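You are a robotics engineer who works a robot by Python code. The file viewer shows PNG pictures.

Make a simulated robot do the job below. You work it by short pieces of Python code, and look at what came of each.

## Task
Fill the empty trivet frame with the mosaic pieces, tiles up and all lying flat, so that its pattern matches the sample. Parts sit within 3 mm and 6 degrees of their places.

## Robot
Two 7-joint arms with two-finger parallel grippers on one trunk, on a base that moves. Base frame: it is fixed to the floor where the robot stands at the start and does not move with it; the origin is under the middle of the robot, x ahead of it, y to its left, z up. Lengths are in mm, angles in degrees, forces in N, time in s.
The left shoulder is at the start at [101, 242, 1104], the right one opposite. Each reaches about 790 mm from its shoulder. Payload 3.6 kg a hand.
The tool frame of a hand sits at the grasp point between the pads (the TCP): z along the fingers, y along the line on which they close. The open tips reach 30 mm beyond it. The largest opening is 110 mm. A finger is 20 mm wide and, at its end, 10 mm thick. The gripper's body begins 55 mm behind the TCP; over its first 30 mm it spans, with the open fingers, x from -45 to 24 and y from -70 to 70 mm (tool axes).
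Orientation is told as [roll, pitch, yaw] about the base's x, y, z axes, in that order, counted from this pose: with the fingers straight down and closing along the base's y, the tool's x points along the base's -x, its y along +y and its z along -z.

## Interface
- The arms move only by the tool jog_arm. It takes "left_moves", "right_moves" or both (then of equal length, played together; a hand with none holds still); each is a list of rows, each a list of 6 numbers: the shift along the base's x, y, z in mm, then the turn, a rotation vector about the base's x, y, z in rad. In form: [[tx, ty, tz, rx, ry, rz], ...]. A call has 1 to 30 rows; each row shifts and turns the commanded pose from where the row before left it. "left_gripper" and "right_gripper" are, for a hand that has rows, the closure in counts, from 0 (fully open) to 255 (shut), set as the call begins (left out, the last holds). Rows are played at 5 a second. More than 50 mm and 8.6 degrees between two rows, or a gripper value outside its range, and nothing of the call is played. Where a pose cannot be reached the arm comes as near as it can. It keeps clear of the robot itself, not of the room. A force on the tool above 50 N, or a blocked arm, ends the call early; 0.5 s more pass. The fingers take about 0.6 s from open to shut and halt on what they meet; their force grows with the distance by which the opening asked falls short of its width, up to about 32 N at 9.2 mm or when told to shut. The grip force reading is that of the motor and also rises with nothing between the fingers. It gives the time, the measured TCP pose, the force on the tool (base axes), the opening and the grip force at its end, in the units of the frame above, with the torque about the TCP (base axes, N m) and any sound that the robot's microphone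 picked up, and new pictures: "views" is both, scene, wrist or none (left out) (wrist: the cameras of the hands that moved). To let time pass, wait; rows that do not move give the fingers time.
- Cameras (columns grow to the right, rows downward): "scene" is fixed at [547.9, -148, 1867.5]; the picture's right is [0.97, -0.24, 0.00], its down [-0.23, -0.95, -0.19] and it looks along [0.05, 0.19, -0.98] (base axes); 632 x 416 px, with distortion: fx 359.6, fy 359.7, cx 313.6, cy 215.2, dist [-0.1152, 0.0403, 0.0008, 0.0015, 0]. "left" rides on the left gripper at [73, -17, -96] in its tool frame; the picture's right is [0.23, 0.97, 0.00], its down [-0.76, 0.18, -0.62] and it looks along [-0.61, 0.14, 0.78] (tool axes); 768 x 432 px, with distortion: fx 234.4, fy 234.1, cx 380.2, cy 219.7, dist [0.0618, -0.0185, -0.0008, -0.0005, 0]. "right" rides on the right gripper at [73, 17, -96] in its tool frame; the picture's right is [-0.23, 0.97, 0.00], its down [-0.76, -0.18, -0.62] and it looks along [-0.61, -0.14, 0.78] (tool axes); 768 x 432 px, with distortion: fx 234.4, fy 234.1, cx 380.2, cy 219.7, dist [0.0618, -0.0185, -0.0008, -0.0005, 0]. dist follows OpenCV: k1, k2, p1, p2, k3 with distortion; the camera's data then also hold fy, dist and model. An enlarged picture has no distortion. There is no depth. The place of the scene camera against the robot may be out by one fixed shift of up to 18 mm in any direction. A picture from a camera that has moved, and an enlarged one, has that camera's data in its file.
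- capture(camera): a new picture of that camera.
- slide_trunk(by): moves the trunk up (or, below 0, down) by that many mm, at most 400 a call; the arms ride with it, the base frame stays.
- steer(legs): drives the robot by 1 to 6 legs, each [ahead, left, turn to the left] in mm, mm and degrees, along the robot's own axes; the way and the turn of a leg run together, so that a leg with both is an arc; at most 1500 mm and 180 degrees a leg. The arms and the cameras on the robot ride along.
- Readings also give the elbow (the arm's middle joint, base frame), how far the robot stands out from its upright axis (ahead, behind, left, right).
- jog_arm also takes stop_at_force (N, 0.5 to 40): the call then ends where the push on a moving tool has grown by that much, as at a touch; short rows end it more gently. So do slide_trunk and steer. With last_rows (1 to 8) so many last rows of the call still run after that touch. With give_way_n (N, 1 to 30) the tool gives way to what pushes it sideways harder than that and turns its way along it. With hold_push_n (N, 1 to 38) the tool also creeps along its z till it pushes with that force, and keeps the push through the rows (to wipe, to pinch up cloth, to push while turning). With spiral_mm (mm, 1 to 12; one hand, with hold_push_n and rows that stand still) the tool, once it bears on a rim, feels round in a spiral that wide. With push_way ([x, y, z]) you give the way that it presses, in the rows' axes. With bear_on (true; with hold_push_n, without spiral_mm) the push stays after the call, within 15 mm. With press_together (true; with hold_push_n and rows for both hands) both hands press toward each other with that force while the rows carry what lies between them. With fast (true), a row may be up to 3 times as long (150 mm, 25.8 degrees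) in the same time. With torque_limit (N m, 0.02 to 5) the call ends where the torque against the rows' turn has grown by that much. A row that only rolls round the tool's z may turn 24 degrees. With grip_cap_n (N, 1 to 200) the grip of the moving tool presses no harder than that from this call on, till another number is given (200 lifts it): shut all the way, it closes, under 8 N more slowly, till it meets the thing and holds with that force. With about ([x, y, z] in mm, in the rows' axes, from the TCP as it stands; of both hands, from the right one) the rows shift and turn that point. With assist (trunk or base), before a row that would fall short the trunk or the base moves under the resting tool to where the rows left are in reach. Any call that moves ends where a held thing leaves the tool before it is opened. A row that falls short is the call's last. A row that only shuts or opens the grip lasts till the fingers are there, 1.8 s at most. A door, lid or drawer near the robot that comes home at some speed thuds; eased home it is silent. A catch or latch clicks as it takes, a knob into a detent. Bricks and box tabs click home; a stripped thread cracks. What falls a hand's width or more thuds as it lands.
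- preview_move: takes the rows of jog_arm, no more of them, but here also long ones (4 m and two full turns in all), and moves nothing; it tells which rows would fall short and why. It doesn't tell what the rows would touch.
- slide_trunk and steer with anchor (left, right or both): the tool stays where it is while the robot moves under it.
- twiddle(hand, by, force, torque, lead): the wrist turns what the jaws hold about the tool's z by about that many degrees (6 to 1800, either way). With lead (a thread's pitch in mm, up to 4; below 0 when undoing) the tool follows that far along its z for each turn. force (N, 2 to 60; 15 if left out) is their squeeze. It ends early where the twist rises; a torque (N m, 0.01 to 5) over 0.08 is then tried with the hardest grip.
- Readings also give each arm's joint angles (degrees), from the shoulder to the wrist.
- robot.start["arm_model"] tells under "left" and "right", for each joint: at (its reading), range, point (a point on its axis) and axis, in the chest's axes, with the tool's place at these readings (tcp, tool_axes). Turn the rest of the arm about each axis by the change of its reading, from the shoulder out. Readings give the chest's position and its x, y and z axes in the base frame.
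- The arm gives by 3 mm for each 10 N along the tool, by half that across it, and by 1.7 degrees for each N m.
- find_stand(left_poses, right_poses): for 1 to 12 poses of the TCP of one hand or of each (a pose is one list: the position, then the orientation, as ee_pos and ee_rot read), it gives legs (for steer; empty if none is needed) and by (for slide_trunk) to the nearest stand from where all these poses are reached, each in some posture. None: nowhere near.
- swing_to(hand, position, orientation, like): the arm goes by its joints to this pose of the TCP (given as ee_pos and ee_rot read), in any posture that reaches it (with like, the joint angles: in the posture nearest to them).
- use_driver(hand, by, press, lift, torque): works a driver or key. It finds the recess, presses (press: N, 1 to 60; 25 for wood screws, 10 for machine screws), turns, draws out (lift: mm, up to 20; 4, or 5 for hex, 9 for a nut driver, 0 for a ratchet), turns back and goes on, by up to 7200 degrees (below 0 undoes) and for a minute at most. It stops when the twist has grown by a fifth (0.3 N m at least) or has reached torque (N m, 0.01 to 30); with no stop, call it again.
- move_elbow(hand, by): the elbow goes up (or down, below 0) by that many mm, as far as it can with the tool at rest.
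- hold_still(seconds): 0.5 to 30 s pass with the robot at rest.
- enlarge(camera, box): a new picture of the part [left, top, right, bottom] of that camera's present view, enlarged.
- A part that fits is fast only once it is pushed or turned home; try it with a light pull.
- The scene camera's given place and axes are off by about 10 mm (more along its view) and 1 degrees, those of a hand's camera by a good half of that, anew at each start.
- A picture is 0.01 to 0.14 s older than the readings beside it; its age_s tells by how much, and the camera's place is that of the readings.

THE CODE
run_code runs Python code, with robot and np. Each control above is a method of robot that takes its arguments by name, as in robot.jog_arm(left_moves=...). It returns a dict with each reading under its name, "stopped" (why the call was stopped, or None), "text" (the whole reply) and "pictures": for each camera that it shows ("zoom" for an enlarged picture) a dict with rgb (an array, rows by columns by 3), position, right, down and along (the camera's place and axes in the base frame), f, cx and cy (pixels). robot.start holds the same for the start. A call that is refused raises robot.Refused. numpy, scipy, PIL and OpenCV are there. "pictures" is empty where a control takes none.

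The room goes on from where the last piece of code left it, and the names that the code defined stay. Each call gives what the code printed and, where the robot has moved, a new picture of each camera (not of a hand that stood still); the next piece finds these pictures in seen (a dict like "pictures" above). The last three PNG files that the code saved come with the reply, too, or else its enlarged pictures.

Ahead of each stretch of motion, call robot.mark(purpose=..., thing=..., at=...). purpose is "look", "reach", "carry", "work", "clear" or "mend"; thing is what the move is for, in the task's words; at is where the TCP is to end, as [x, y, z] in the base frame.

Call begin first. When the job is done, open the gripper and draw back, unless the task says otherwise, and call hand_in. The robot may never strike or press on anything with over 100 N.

Request:
begin()

```text
The code runs in /workdir/runs/start0.
t: 0.0
left_ee_pos: [351.8, 271.5, 1052.9]
left_ee_rot: [0.0, 0.0, 0.1]
left_ft_force: [-0.6, 0.7, 0.9]
left_moment: [0.03, -0.01, -0.01]
left_gripper_width: 110.2
left_finger_force: 0.0
left_joint angles: [125.9, 68.5, -82.8, 134.5, 163.9, -130.6, 117.2]
left_elbow: [230.2, 519.8, 1163.0]
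right_ee_pos: [405.7, -70.9, 1084.7]
right_ee_rot: [-0.1, 0.1, 0.0]
right_ft_force: [0.3, -0.3, -0.5]
right_moment: [0.0, 0.0, -0.01]
right_gripper_width: 110.3
right_finger_force: 0.1
right_joint angles: [134.5, 26.6, -92.1, 111.0, -95.7, 111.3, -132.0]
right_elbow: [352.7, -355.6, 1253.3]
trunk travel left (down, up): [-221.0, 542.0]
robot x, y, heading: [2.1, -0.6, 0.0]
stands out: [465.0, 270.0, 585.0, 412.0]
chest position: [82.6, -0.3, 1107.3]
chest axes: [[0.9738, 0.0, -0.2273], [0.0, 1.0, -0.0001], [0.2273, 0.0001, 0.9738]]
at 0 s; pictures: scene, right, left
```

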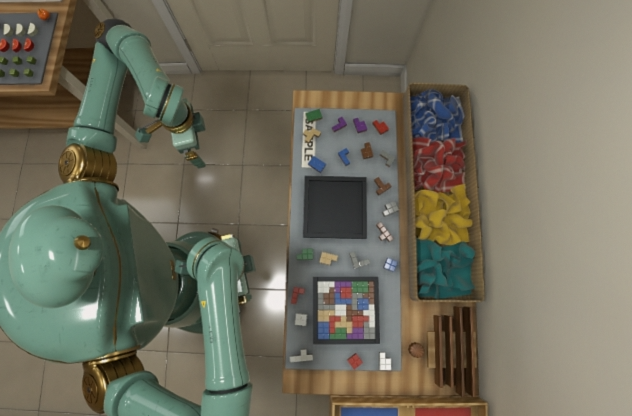

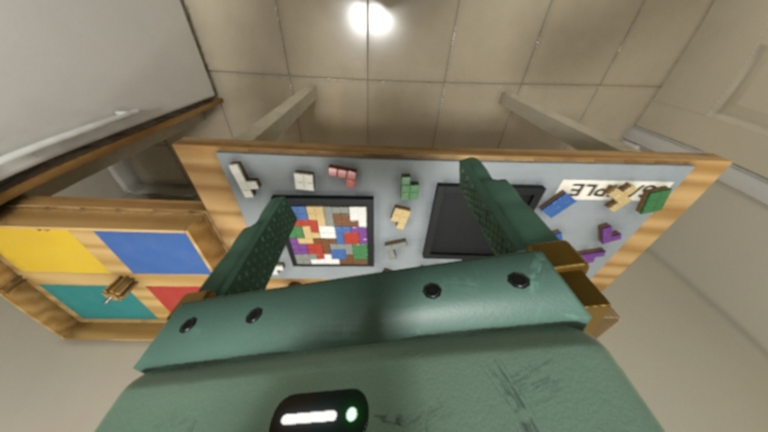

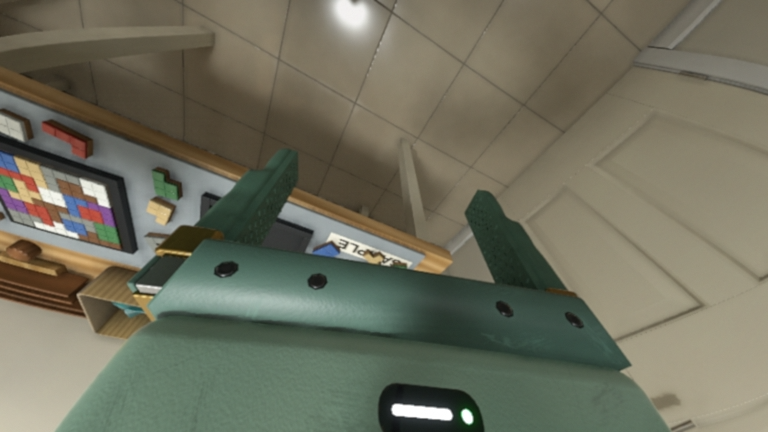

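```python
print(robot.start.keys())
for k,v in robot.start['pictures'].items():
    print(k,{a:b for a,b in v.items() if a!='rgb'})
from PIL import Image
z=robot.enlarge(camera='scene',box=[280,90,410,240])
print(z['text']); print(z['pictures']['zoom']['rgb'].shape)
Z1=z['pictures']['zoom']
z=robot.enlarge(camera='scene',box=[280,235,410,385])
Z2=z['pictures']['zoom']
z=robot.enlarge(camera='scene',box=[305,270,387,352])
Z3=z['pictures']['zoom']
print({a:b for a,b in Z3.items() if a!='rgb'})
```

```text
dict_keys(['stopped', 'text', 't', 'left_ee_pos', 'left_ee_rot', 'left_ft_force', 'left_moment', 'left_gripper_width', 'left_finger_force', 'left_joint angles', 'left_elbow', 'right_ee_pos', 'right_ee_rot', 'right_ft_force', 'right_moment', 'right_gripper_width', 'right_finger_force', 'right_joint angles', 'right_elbow', 'trunk travel left (down, up)', 'robot x, y, heading', 'stands out', 'chest position', 'chest axes', 'pictures', 'arm_model'])
scene {'position': array([ 547.9, -148. , 1867.5]), 'right': array([ 0.9717, -0.2364,  0.    ]), 'down': array([-0.232 , -0.9535, -0.1925]), 'along': array([ 0.0455,  0.187 , -0.9813]), 'f': 359.6, 'cx': 313.6, 'cy': 215.2, 'fy': 359.7, 'dist': array([-0.1152,  0.0403,  0.0008,  0.0015,  0.    ]), 'model': 'radial', 'age_s': 0.087}
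right {'position': array([ 334.5,  -54.6, 1181.4]), 'right': array([0.2255, 0.9743, 0.0011]), 'down': array([ 0.7624, -0.1772,  0.6224]), 'along': array([ 0.6066, -0.1395, -0.7828]), 'f': 234.4, 'cx': 380.2, 'cy': 219.7, 'fy': 234.1, 'dist': array([ 0.0618, -0.0185, -0.0008, -0.0005,  0.    ]), 'model': 'radial', 'age_s': 0.042}
left {'position': array([ 278. ,  254.2, 1149.1]), 'right': array([-2.299e-01,  9.732e-01, -6.000e-04]), 'down': array([0.7616, 0.1803, 0.6225]), 'along': array([ 0.6059,  0.1426, -0.7826]), 'f': 234.4, 'cx': 380.2, 'cy': 219.7, 'fy': 234.1, 'dist': array([ 0.0618, -0.0185, -0.0008, -0.0005,  0.    ]), 'model': 'radial', 'age_s': 0.027}
2.71 times; it has an f, cx and cy of its own
(415, 632, 3)
{'position': array([ 547.9, -148. , 1867.5]), 'right': array([ 0.9717, -0.2364,  0.    ]), 'down': array([-0.232 , -0.9535, -0.1925]), 'along': array([ 0.0455,  0.187 , -0.9813]), 'f': 1766.2, 'cx': 154.0, 'cy': -269.9, 'age_s': 0.087}
at 0 s; pictures: 002_zoom.png, 003_zoom.png, 004_zoom.png
```

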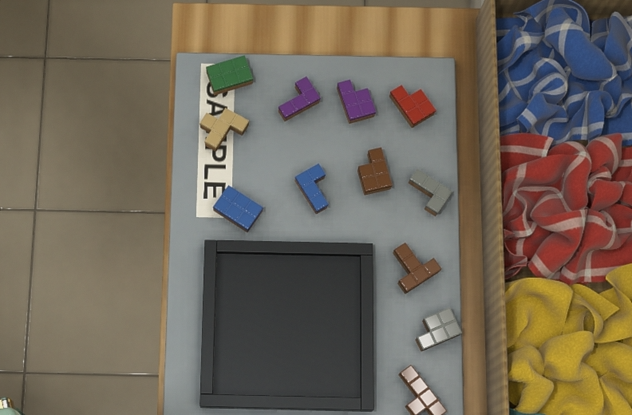

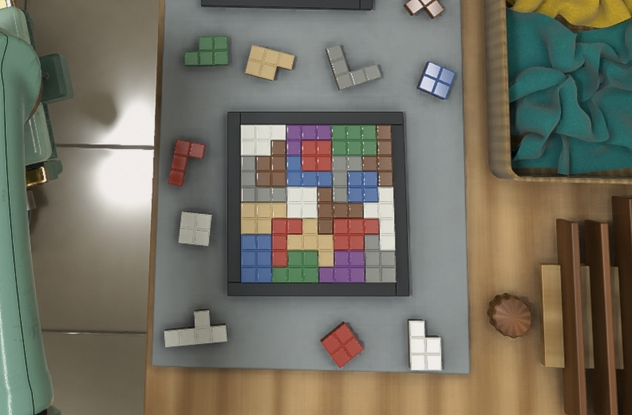

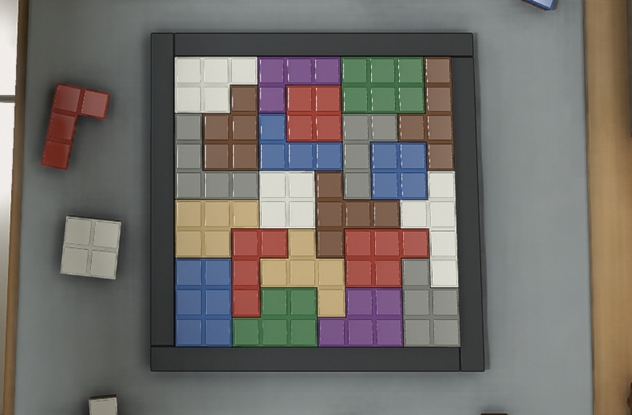

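```python
def zoom(cam,box):
    return robot.enlarge(camera=cam,box=box)['pictures']['zoom']
ZS=zoom('scene',[295,276,400,345])
Image.fromarray(ZS['rgb']).resize((1264,830),Image.LANCZOS).save('a.png')
ZA=zoom('scene',[295,105,400,174])
Image.fromarray(ZA['rgb']).resize((1264,830),Image.LANCZOS).save('b.png')
ZB=zoom('scene',[297,172,402,241])
Image.fromarray(ZB['rgb']).resize((1264,830),Image.LANCZOS).save('c.png')
print(robot.start['arm_model'])
```

```text
{'left': {'at': [125.92, 68.46, -82.77, 134.46, 163.86, -130.57, 117.24], 'range': [[-66.0, 170.0], [-23.0, 147.0], [-147.0, 147.0], [2.0, 144.0], [-164.0, 164.0], [-164.0, 164.0], [-172.0, 172.0]], 'point': [[19.3, 173.6, 0.2], [19.3, 241.6, 0.2], [47.1, 328.7, 20.4], [131.7, 521.2, 86.2], [176.7, 449.1, 132.2], [230.0, 270.6, 192.6], [242.6, 270.6, 139.1]], 'axis': [[0.0, -1.0, -0.0001], [-0.587, -0.0001, 0.8096], [-0.2971, -0.9302, -0.2156], [0.6771, -0.0461, -0.7345], [-0.2723, 0.9115, -0.3083], [-0.864, 0.3959, 0.3112], [-0.2278, 0.0007, 0.9737]], 'slides': [False, False, False, False, False, False, False], 'tcp': [273.3, 270.5, 7.6], 'tool_axes': [[-0.9737, -0.0012, -0.2278], [-0.001, 1.0, -0.001], [0.2278, -0.0007, -0.9737]]}, 'right': {'at': [134.46, 26.58, -92.07, 111.0, -95.69, 111.25, -131.95], 'range': [[-66.0, 170.0], [-23.0, 147.0], [-147.0, 147.0], [2.0, 144.0], [-164.0, 164.0], [-164.0, 164.0], [-172.0, 172.0]], 'point': [[19.3, -173.8, 0.1], [19.3, -241.8, 0.1], [79.1, -283.7, 58.8], [228.4, -355.4, 204.1], [257.9, -266.5, 228.2], [276.1, -71.7, 236.8], [288.6, -71.7, 183.2]], 'axis': [[0.0, -1.0, -0.0001], [0.7008, 0.0001, -0.7134], [0.638, -0.4474, 0.6267], [-0.6888, 0.0321, 0.7242], [0.0926, 0.9947, 0.0439], [-0.514, 0.5787, -0.6332], [0.2269, 0.0001, -0.9739]], 'slides': [False, False, False,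 False, False, False, False], 'tcp': [319.2, -71.7, 51.7], 'tool_axes': [[-0.9739, -0.0005, -0.2269], [-0.0005, 1.0, 0.0], [0.2269, 0.0001, -0.9739]]}}
at 0 s; pictures: a.png, b.png, c.png
```

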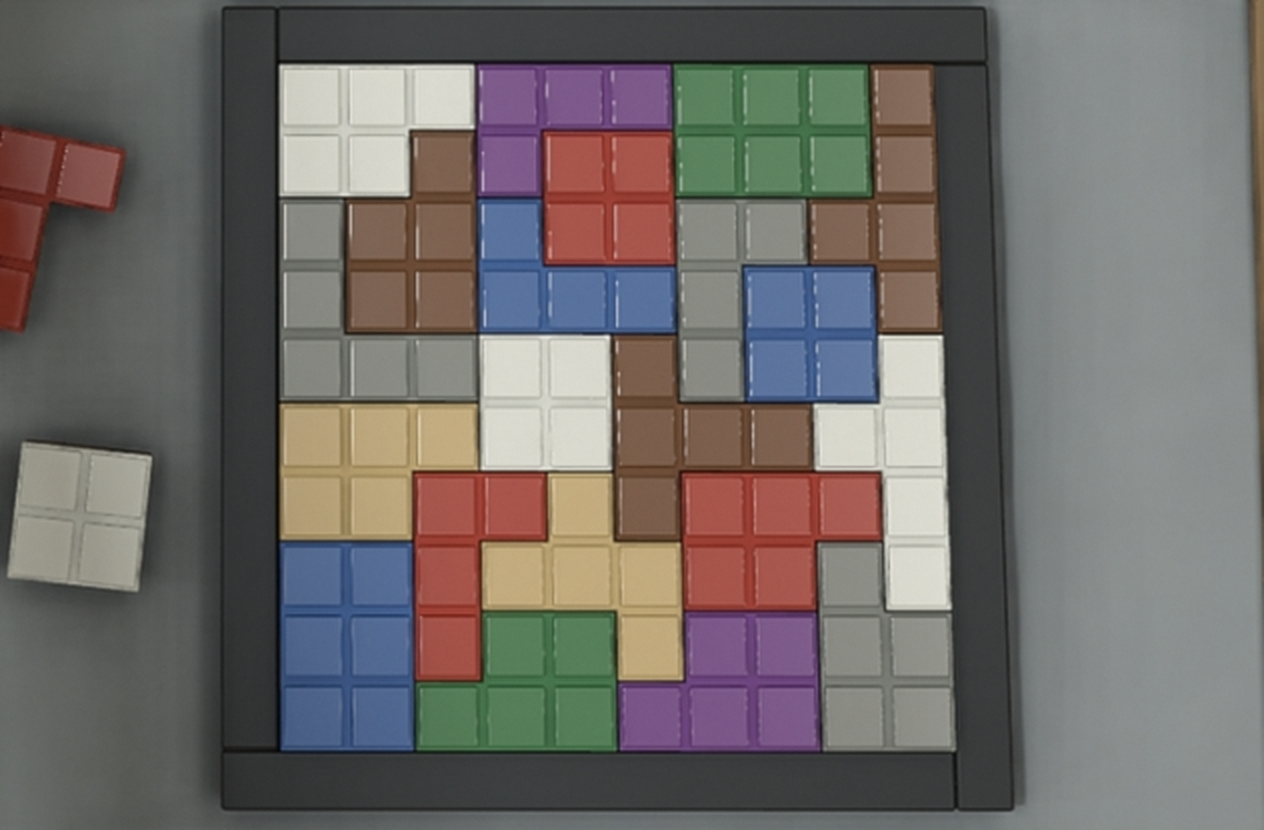

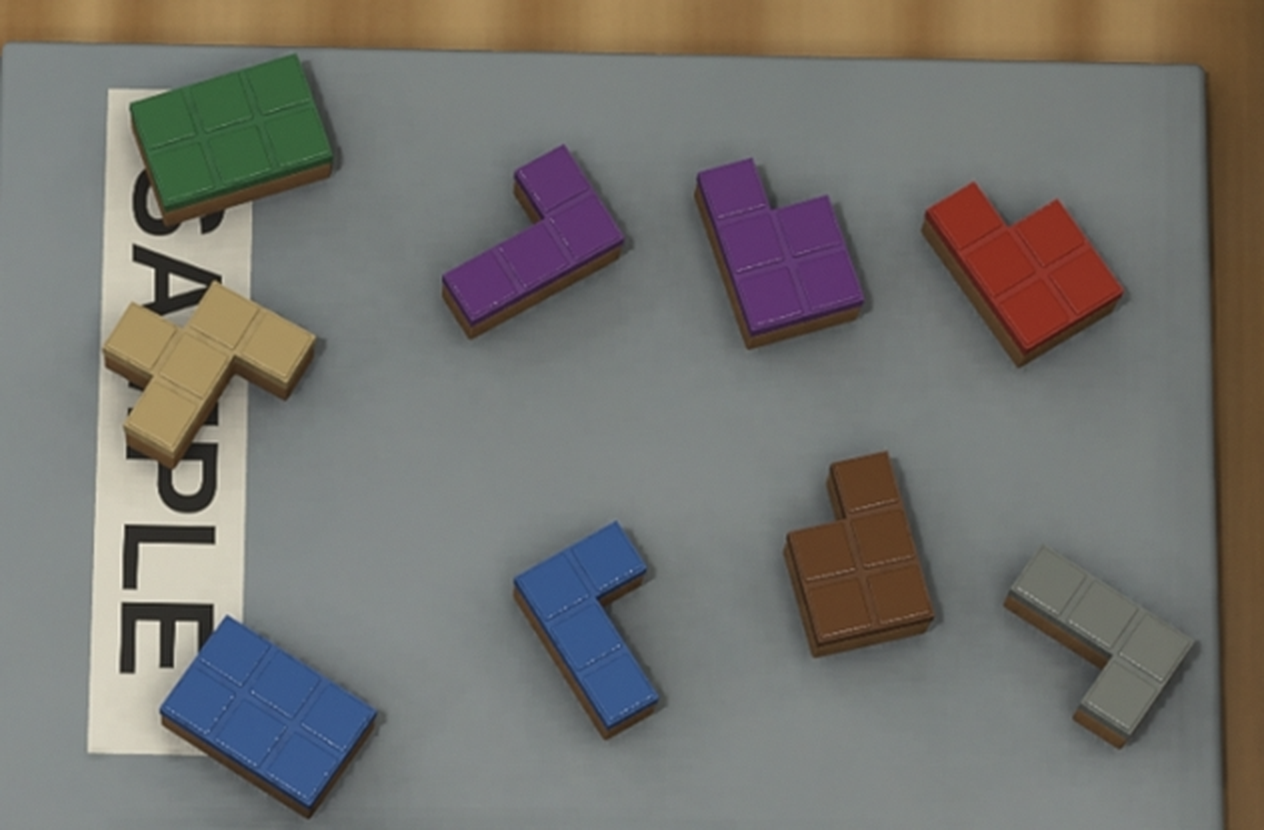

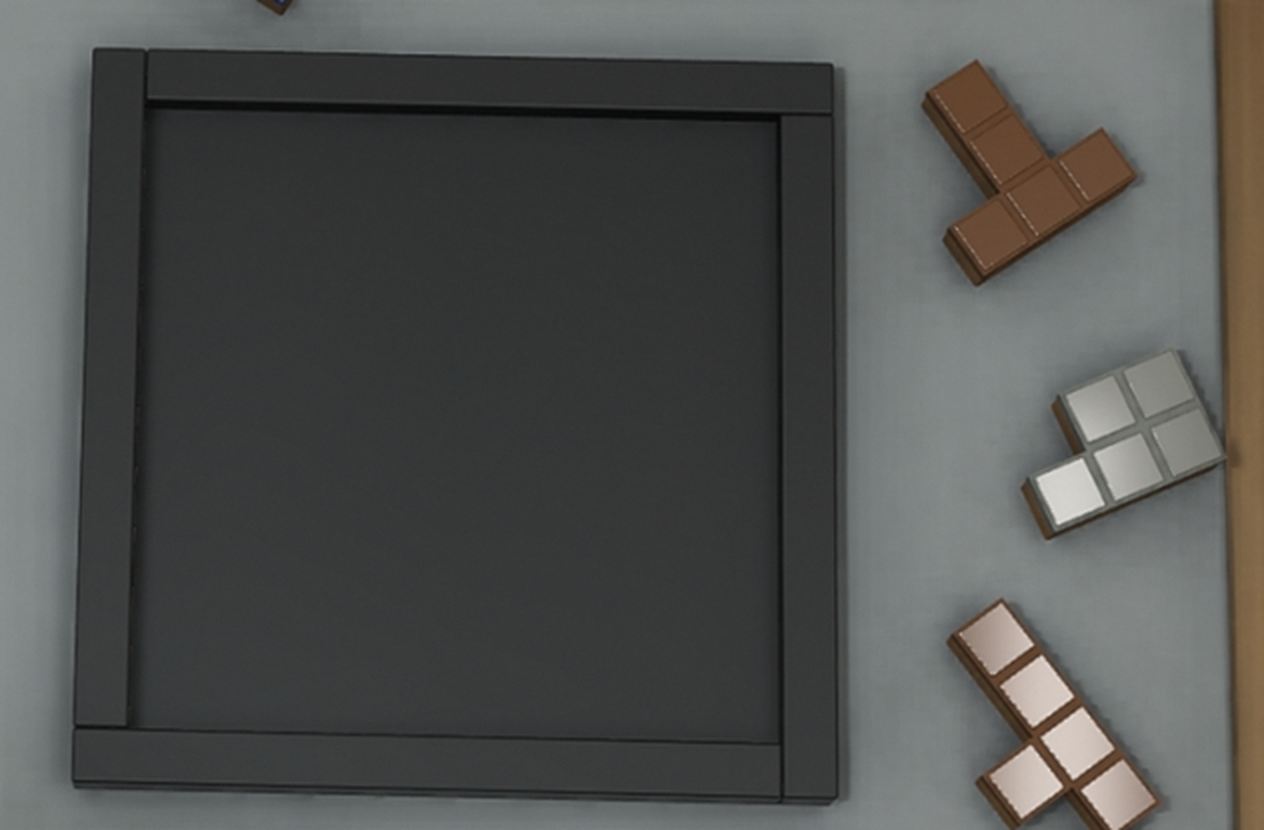

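```python
ZC=zoom('scene',[295,215,400,284])
Image.fromarray(ZC['rgb']).resize((1264,830),Image.LANCZOS).save('a.png')
ZD=zoom('scene',[280,278,385,347])
ZE=zoom('scene',[288,315,400,384])
Image.fromarray(ZD['rgb']).resize((1264,830),Image.LANCZOS).save('b.png')
Image.fromarray(ZE['rgb']).resize((1264,830),Image.LANCZOS).save('c.png')
print(ZE['rgb'].shape)
```

```text
(415, 632, 3)
at 0 s; pictures: a.png, b.png, c.png
```

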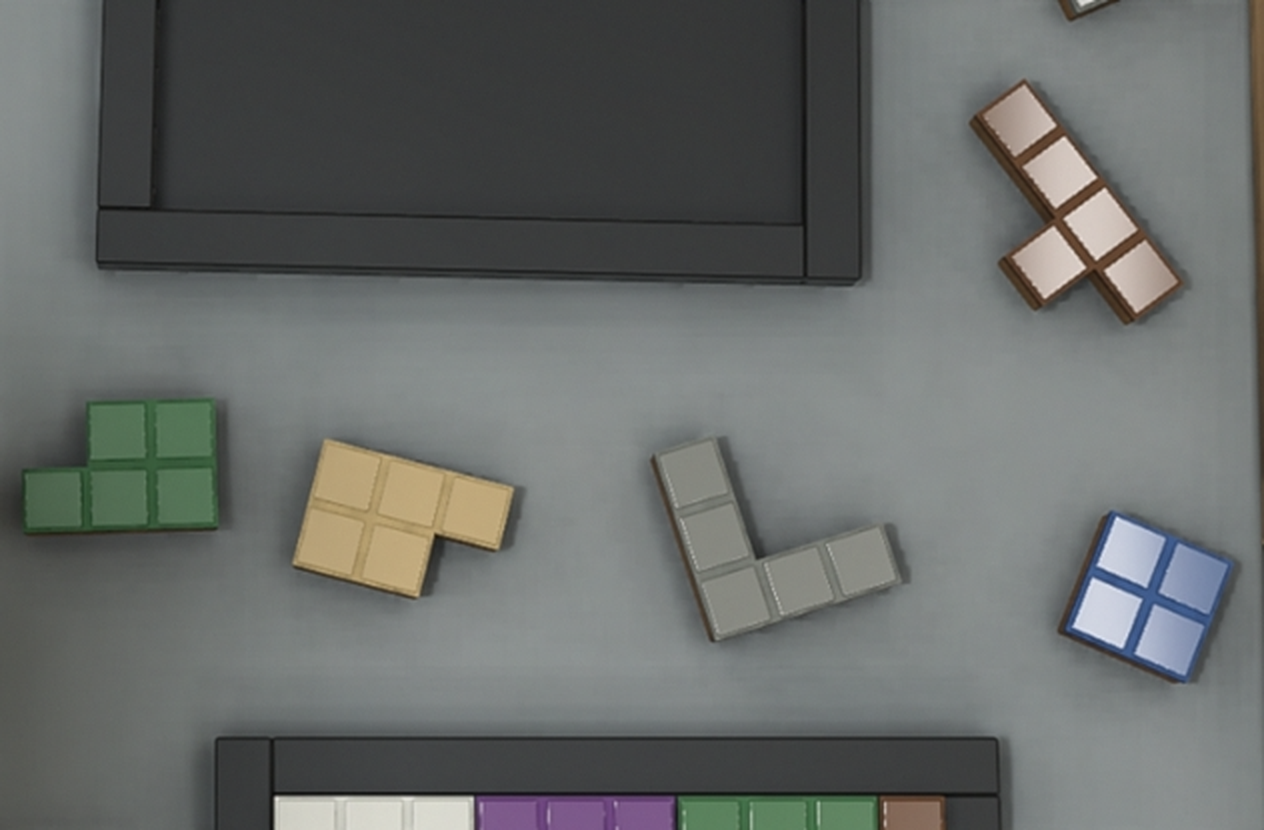

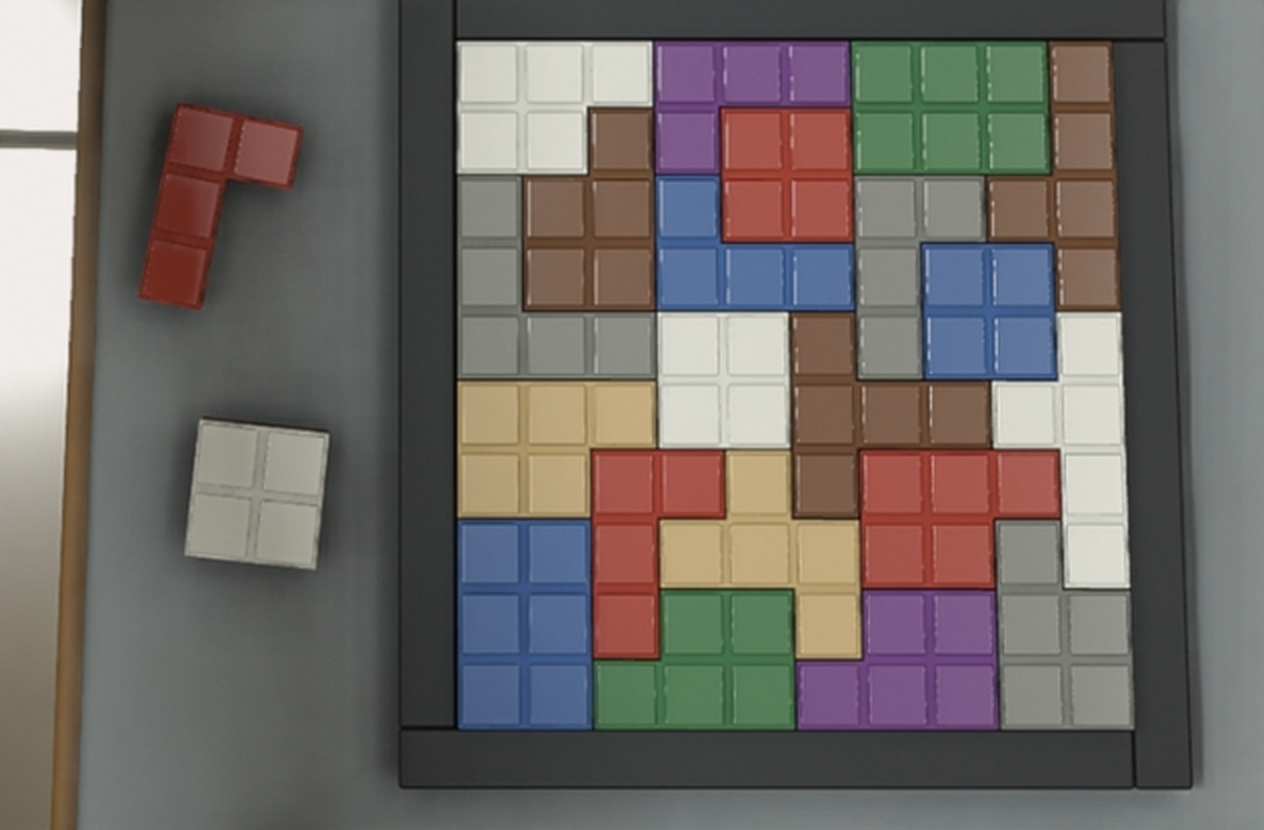

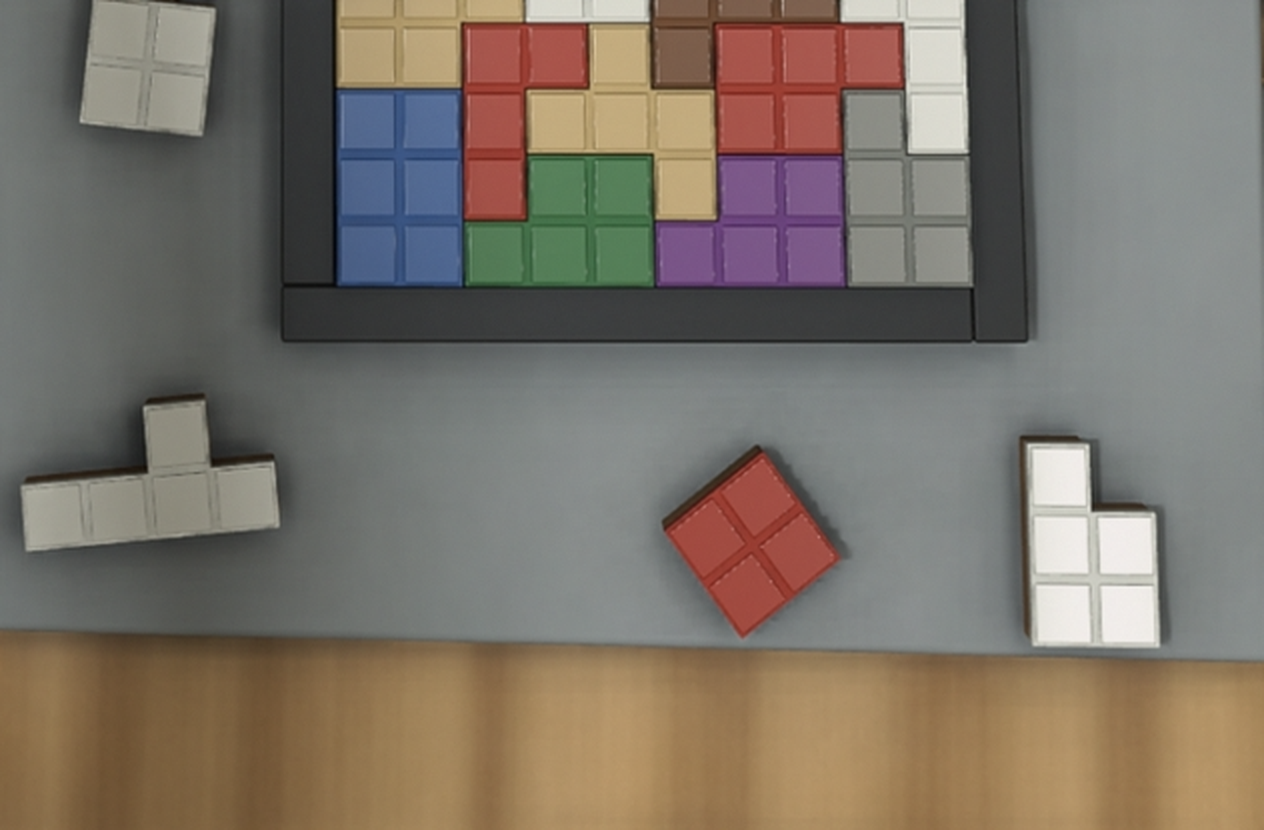

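```python
R1=zoom('right',[220,140,440,280])
R2=zoom('right',[370,150,590,280])
R3=zoom('right',[510,150,730,280])
L1=zoom('left',[0,100,240,260])
for n,p in zip('abc',[R1,R2,L1]):
    print(p['rgb'].shape,p['f'],p['cx'],p['cy'])
    Image.fromarray(p['rgb']).resize((p['rgb'].shape[1]*2,p['rgb'].shape[0]*2),Image.LANCZOS).save(n+'.png')
```

```text
(435, 768, 3) 734.1 535.4 247.2
(435, 768, 3) 787.3 60.5 232.9
(435, 768, 3) 655.0 1087.0 324.5
at 0 s; pictures: a.png, b.png, c.png
```

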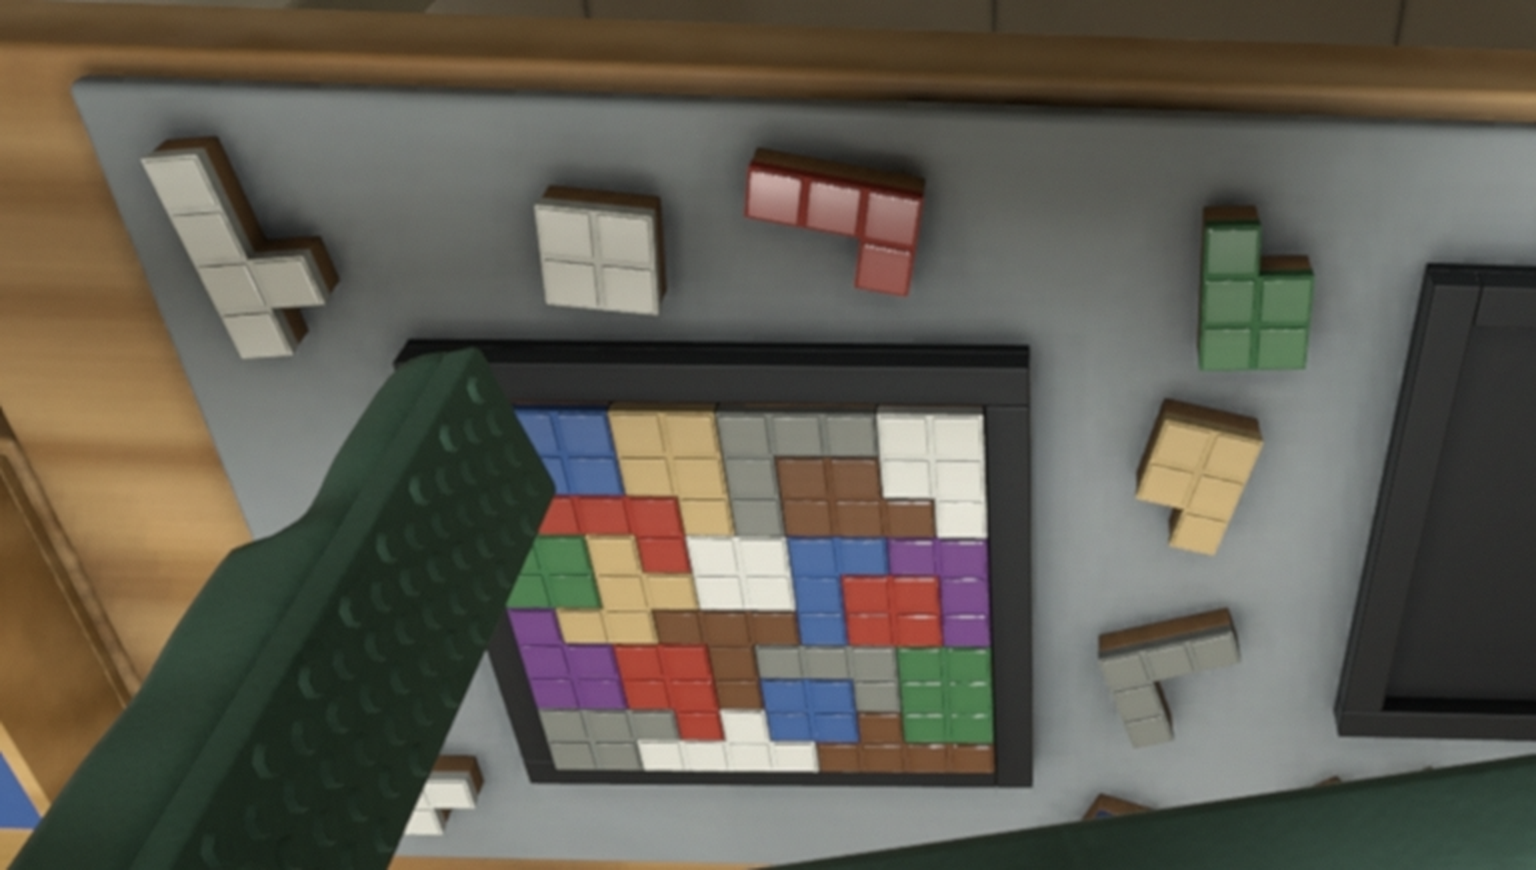

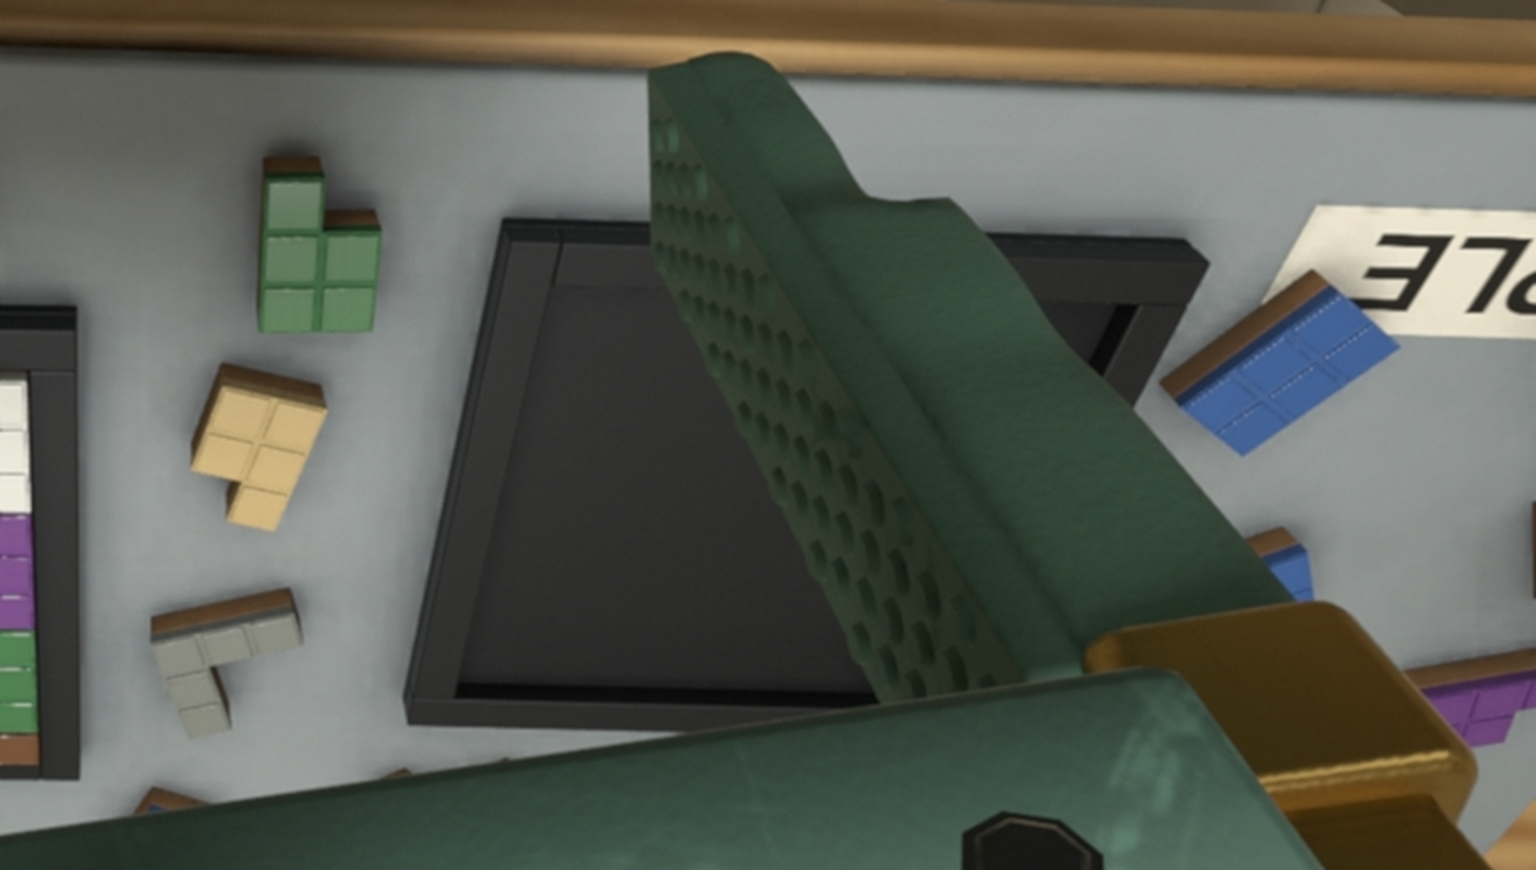

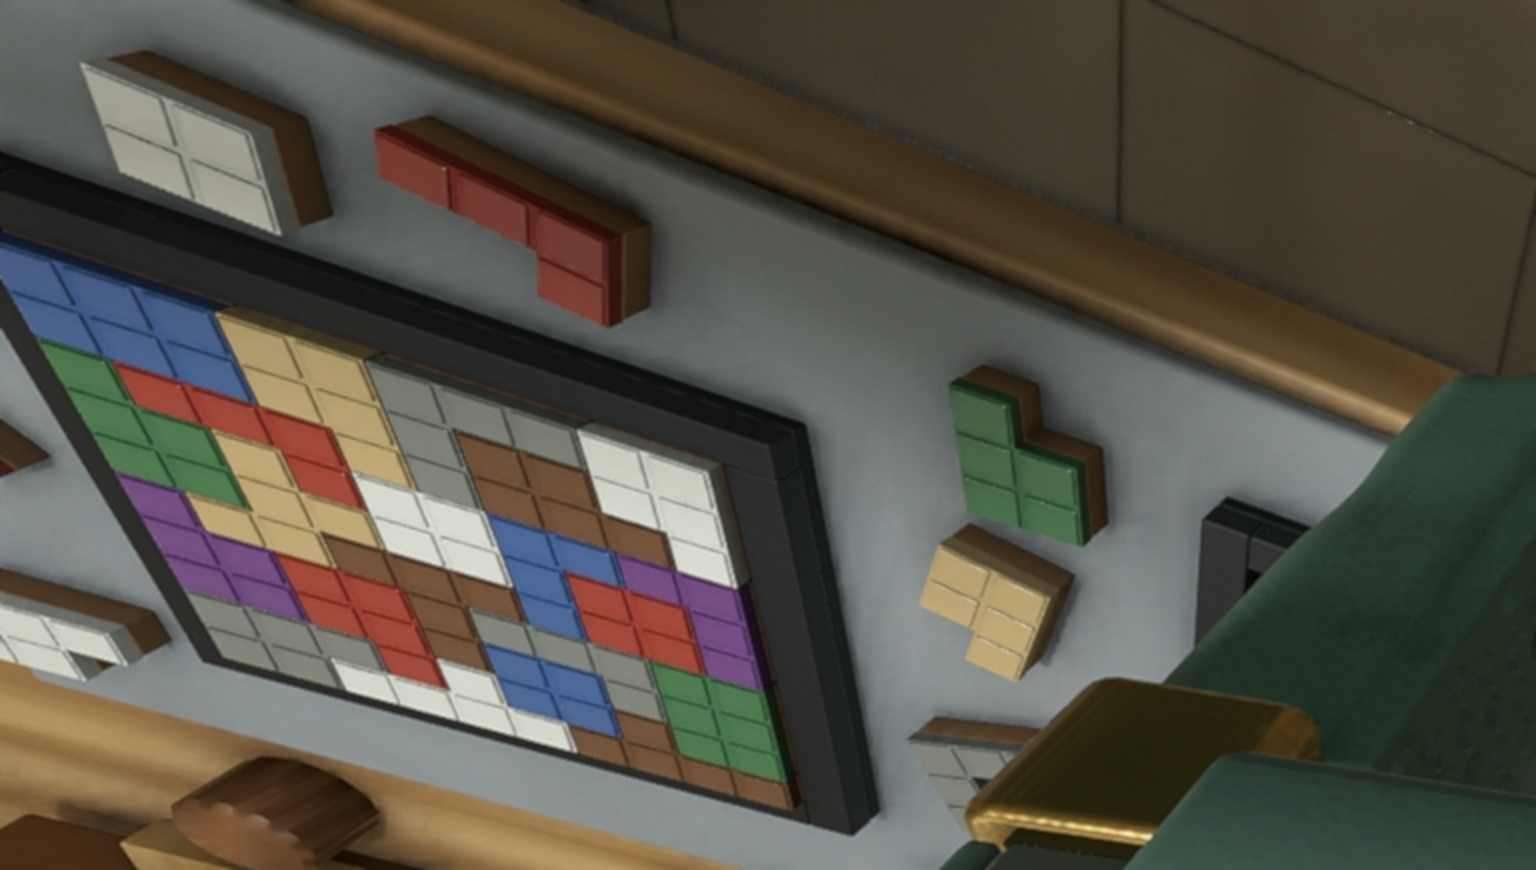

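```python
import time, cv2, os
print(os.cpu_count())
def ray(p,u,v,s=1):
    # s: display scale
    u=(u+0.5)/s-0.5; v=(v+0.5)/s-0.5
    if 'dist' in p:
        K=np.array([[p['f'],0,p['cx']],[0,p['fy'],p['cy']],[0,0,1]])
        x,y=cv2.undistortPoints(np.array([[[u,v]]],float),K,p['dist'])[0,0]
    else:
        x=(u-p['cx'])/p['f']; y=(v-p['cy'])/p['f']
    d=x*p['right']+y*p['down']+p['along']
    return np.array(p['position'],float),d/np.linalg.norm(d)
def tri(rs):
    A=np.zeros((3,3));b=np.zeros(3)
    for o,d in rs:
        M=np.eye(3)-np.outer(d,d);A+=M;b+=M@o
    X=np.linalg.solve(A,b)
    return X,[round(float(np.linalg.norm(np.cross(X-o,d))),1) for o,d in rs]
def onz(p,u,v,z,s=1):
    o,d=ray(p,u,v,s); return o+d*(z-o[2])/d[2]
np.set_printoptions(precision=2,suppress=True,linewidth=160)
for a,b,c in [((279,65),(983,414),(714,462)),((933,65),(994,773),(790,808)),((279,403),(717,411),(367,360)),((955,750),(556,768),(222,657))]:
    print(tri([ray(ZS,*a,2),ray(R1,*b,2),ray(L1,*c,2)]),tri([ray(R1,*b,2),ray(L1,*c,2)]),tri([ray(ZS,*a,2),ray(R1,*b,2)]))
Q1=zoom('right',[290,160,418,232]);Q2=zoom('left',[60,150,188,222]);Q3=zoom('left',[0,100,128,172])
for n,p in zip('abc',[Q1,Q2,Q3]):
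    print(p['rgb'].shape,p['f'],p['cx'],p['cy'])
    Image.fromarray(p['rgb']).resize((p['rgb'].shape[1]*2,p['rgb'].shape[0]*2),Image.LANCZOS).save(n+'.png')
```

```text
2
(array([ 572.84, -135.71,  810.62]), [11.4, 10.2, 9.7]) (array([ 592.32, -144.65,  791.77]), [4.1, 4.1]) (array([ 563.2 , -136.73,  840.31]), [3.7, 3.7])
(array([ 729.32, -172.74,  813.54]), [11.1, 10.1, 11.6]) (array([ 760.96, -185.73,  791.86]), [4.4, 4.4]) (array([ 717.05, -174.37,  836.19]), [3.5, 3.5])
(array([ 554.18, -214.28,  812.35]), [12.1, 8.6, 10.0]) (array([ 573.55, -227.73,  792.5 ]), [2.2, 2.2]) (array([ 545.83, -212.59,  837.14]), [5.4, 5.4])
(array([ 692.34, -330.42,  812.63]), [12.0, 9.1, 12.2]) (array([ 727.61, -358.94,  785.47]), [2.8, 2.8]) (array([ 681.81, -327.9 ,  832.62]), [5.1, 5.1])
(435, 768, 3) 1416.2 539.8 359.9
(435, 768, 3) 1462.3 1910.8 419.7
(435, 768, 3) 1413.1 2214.3 701.0
at 0 s; pictures: a.png, b.png, c.png
```

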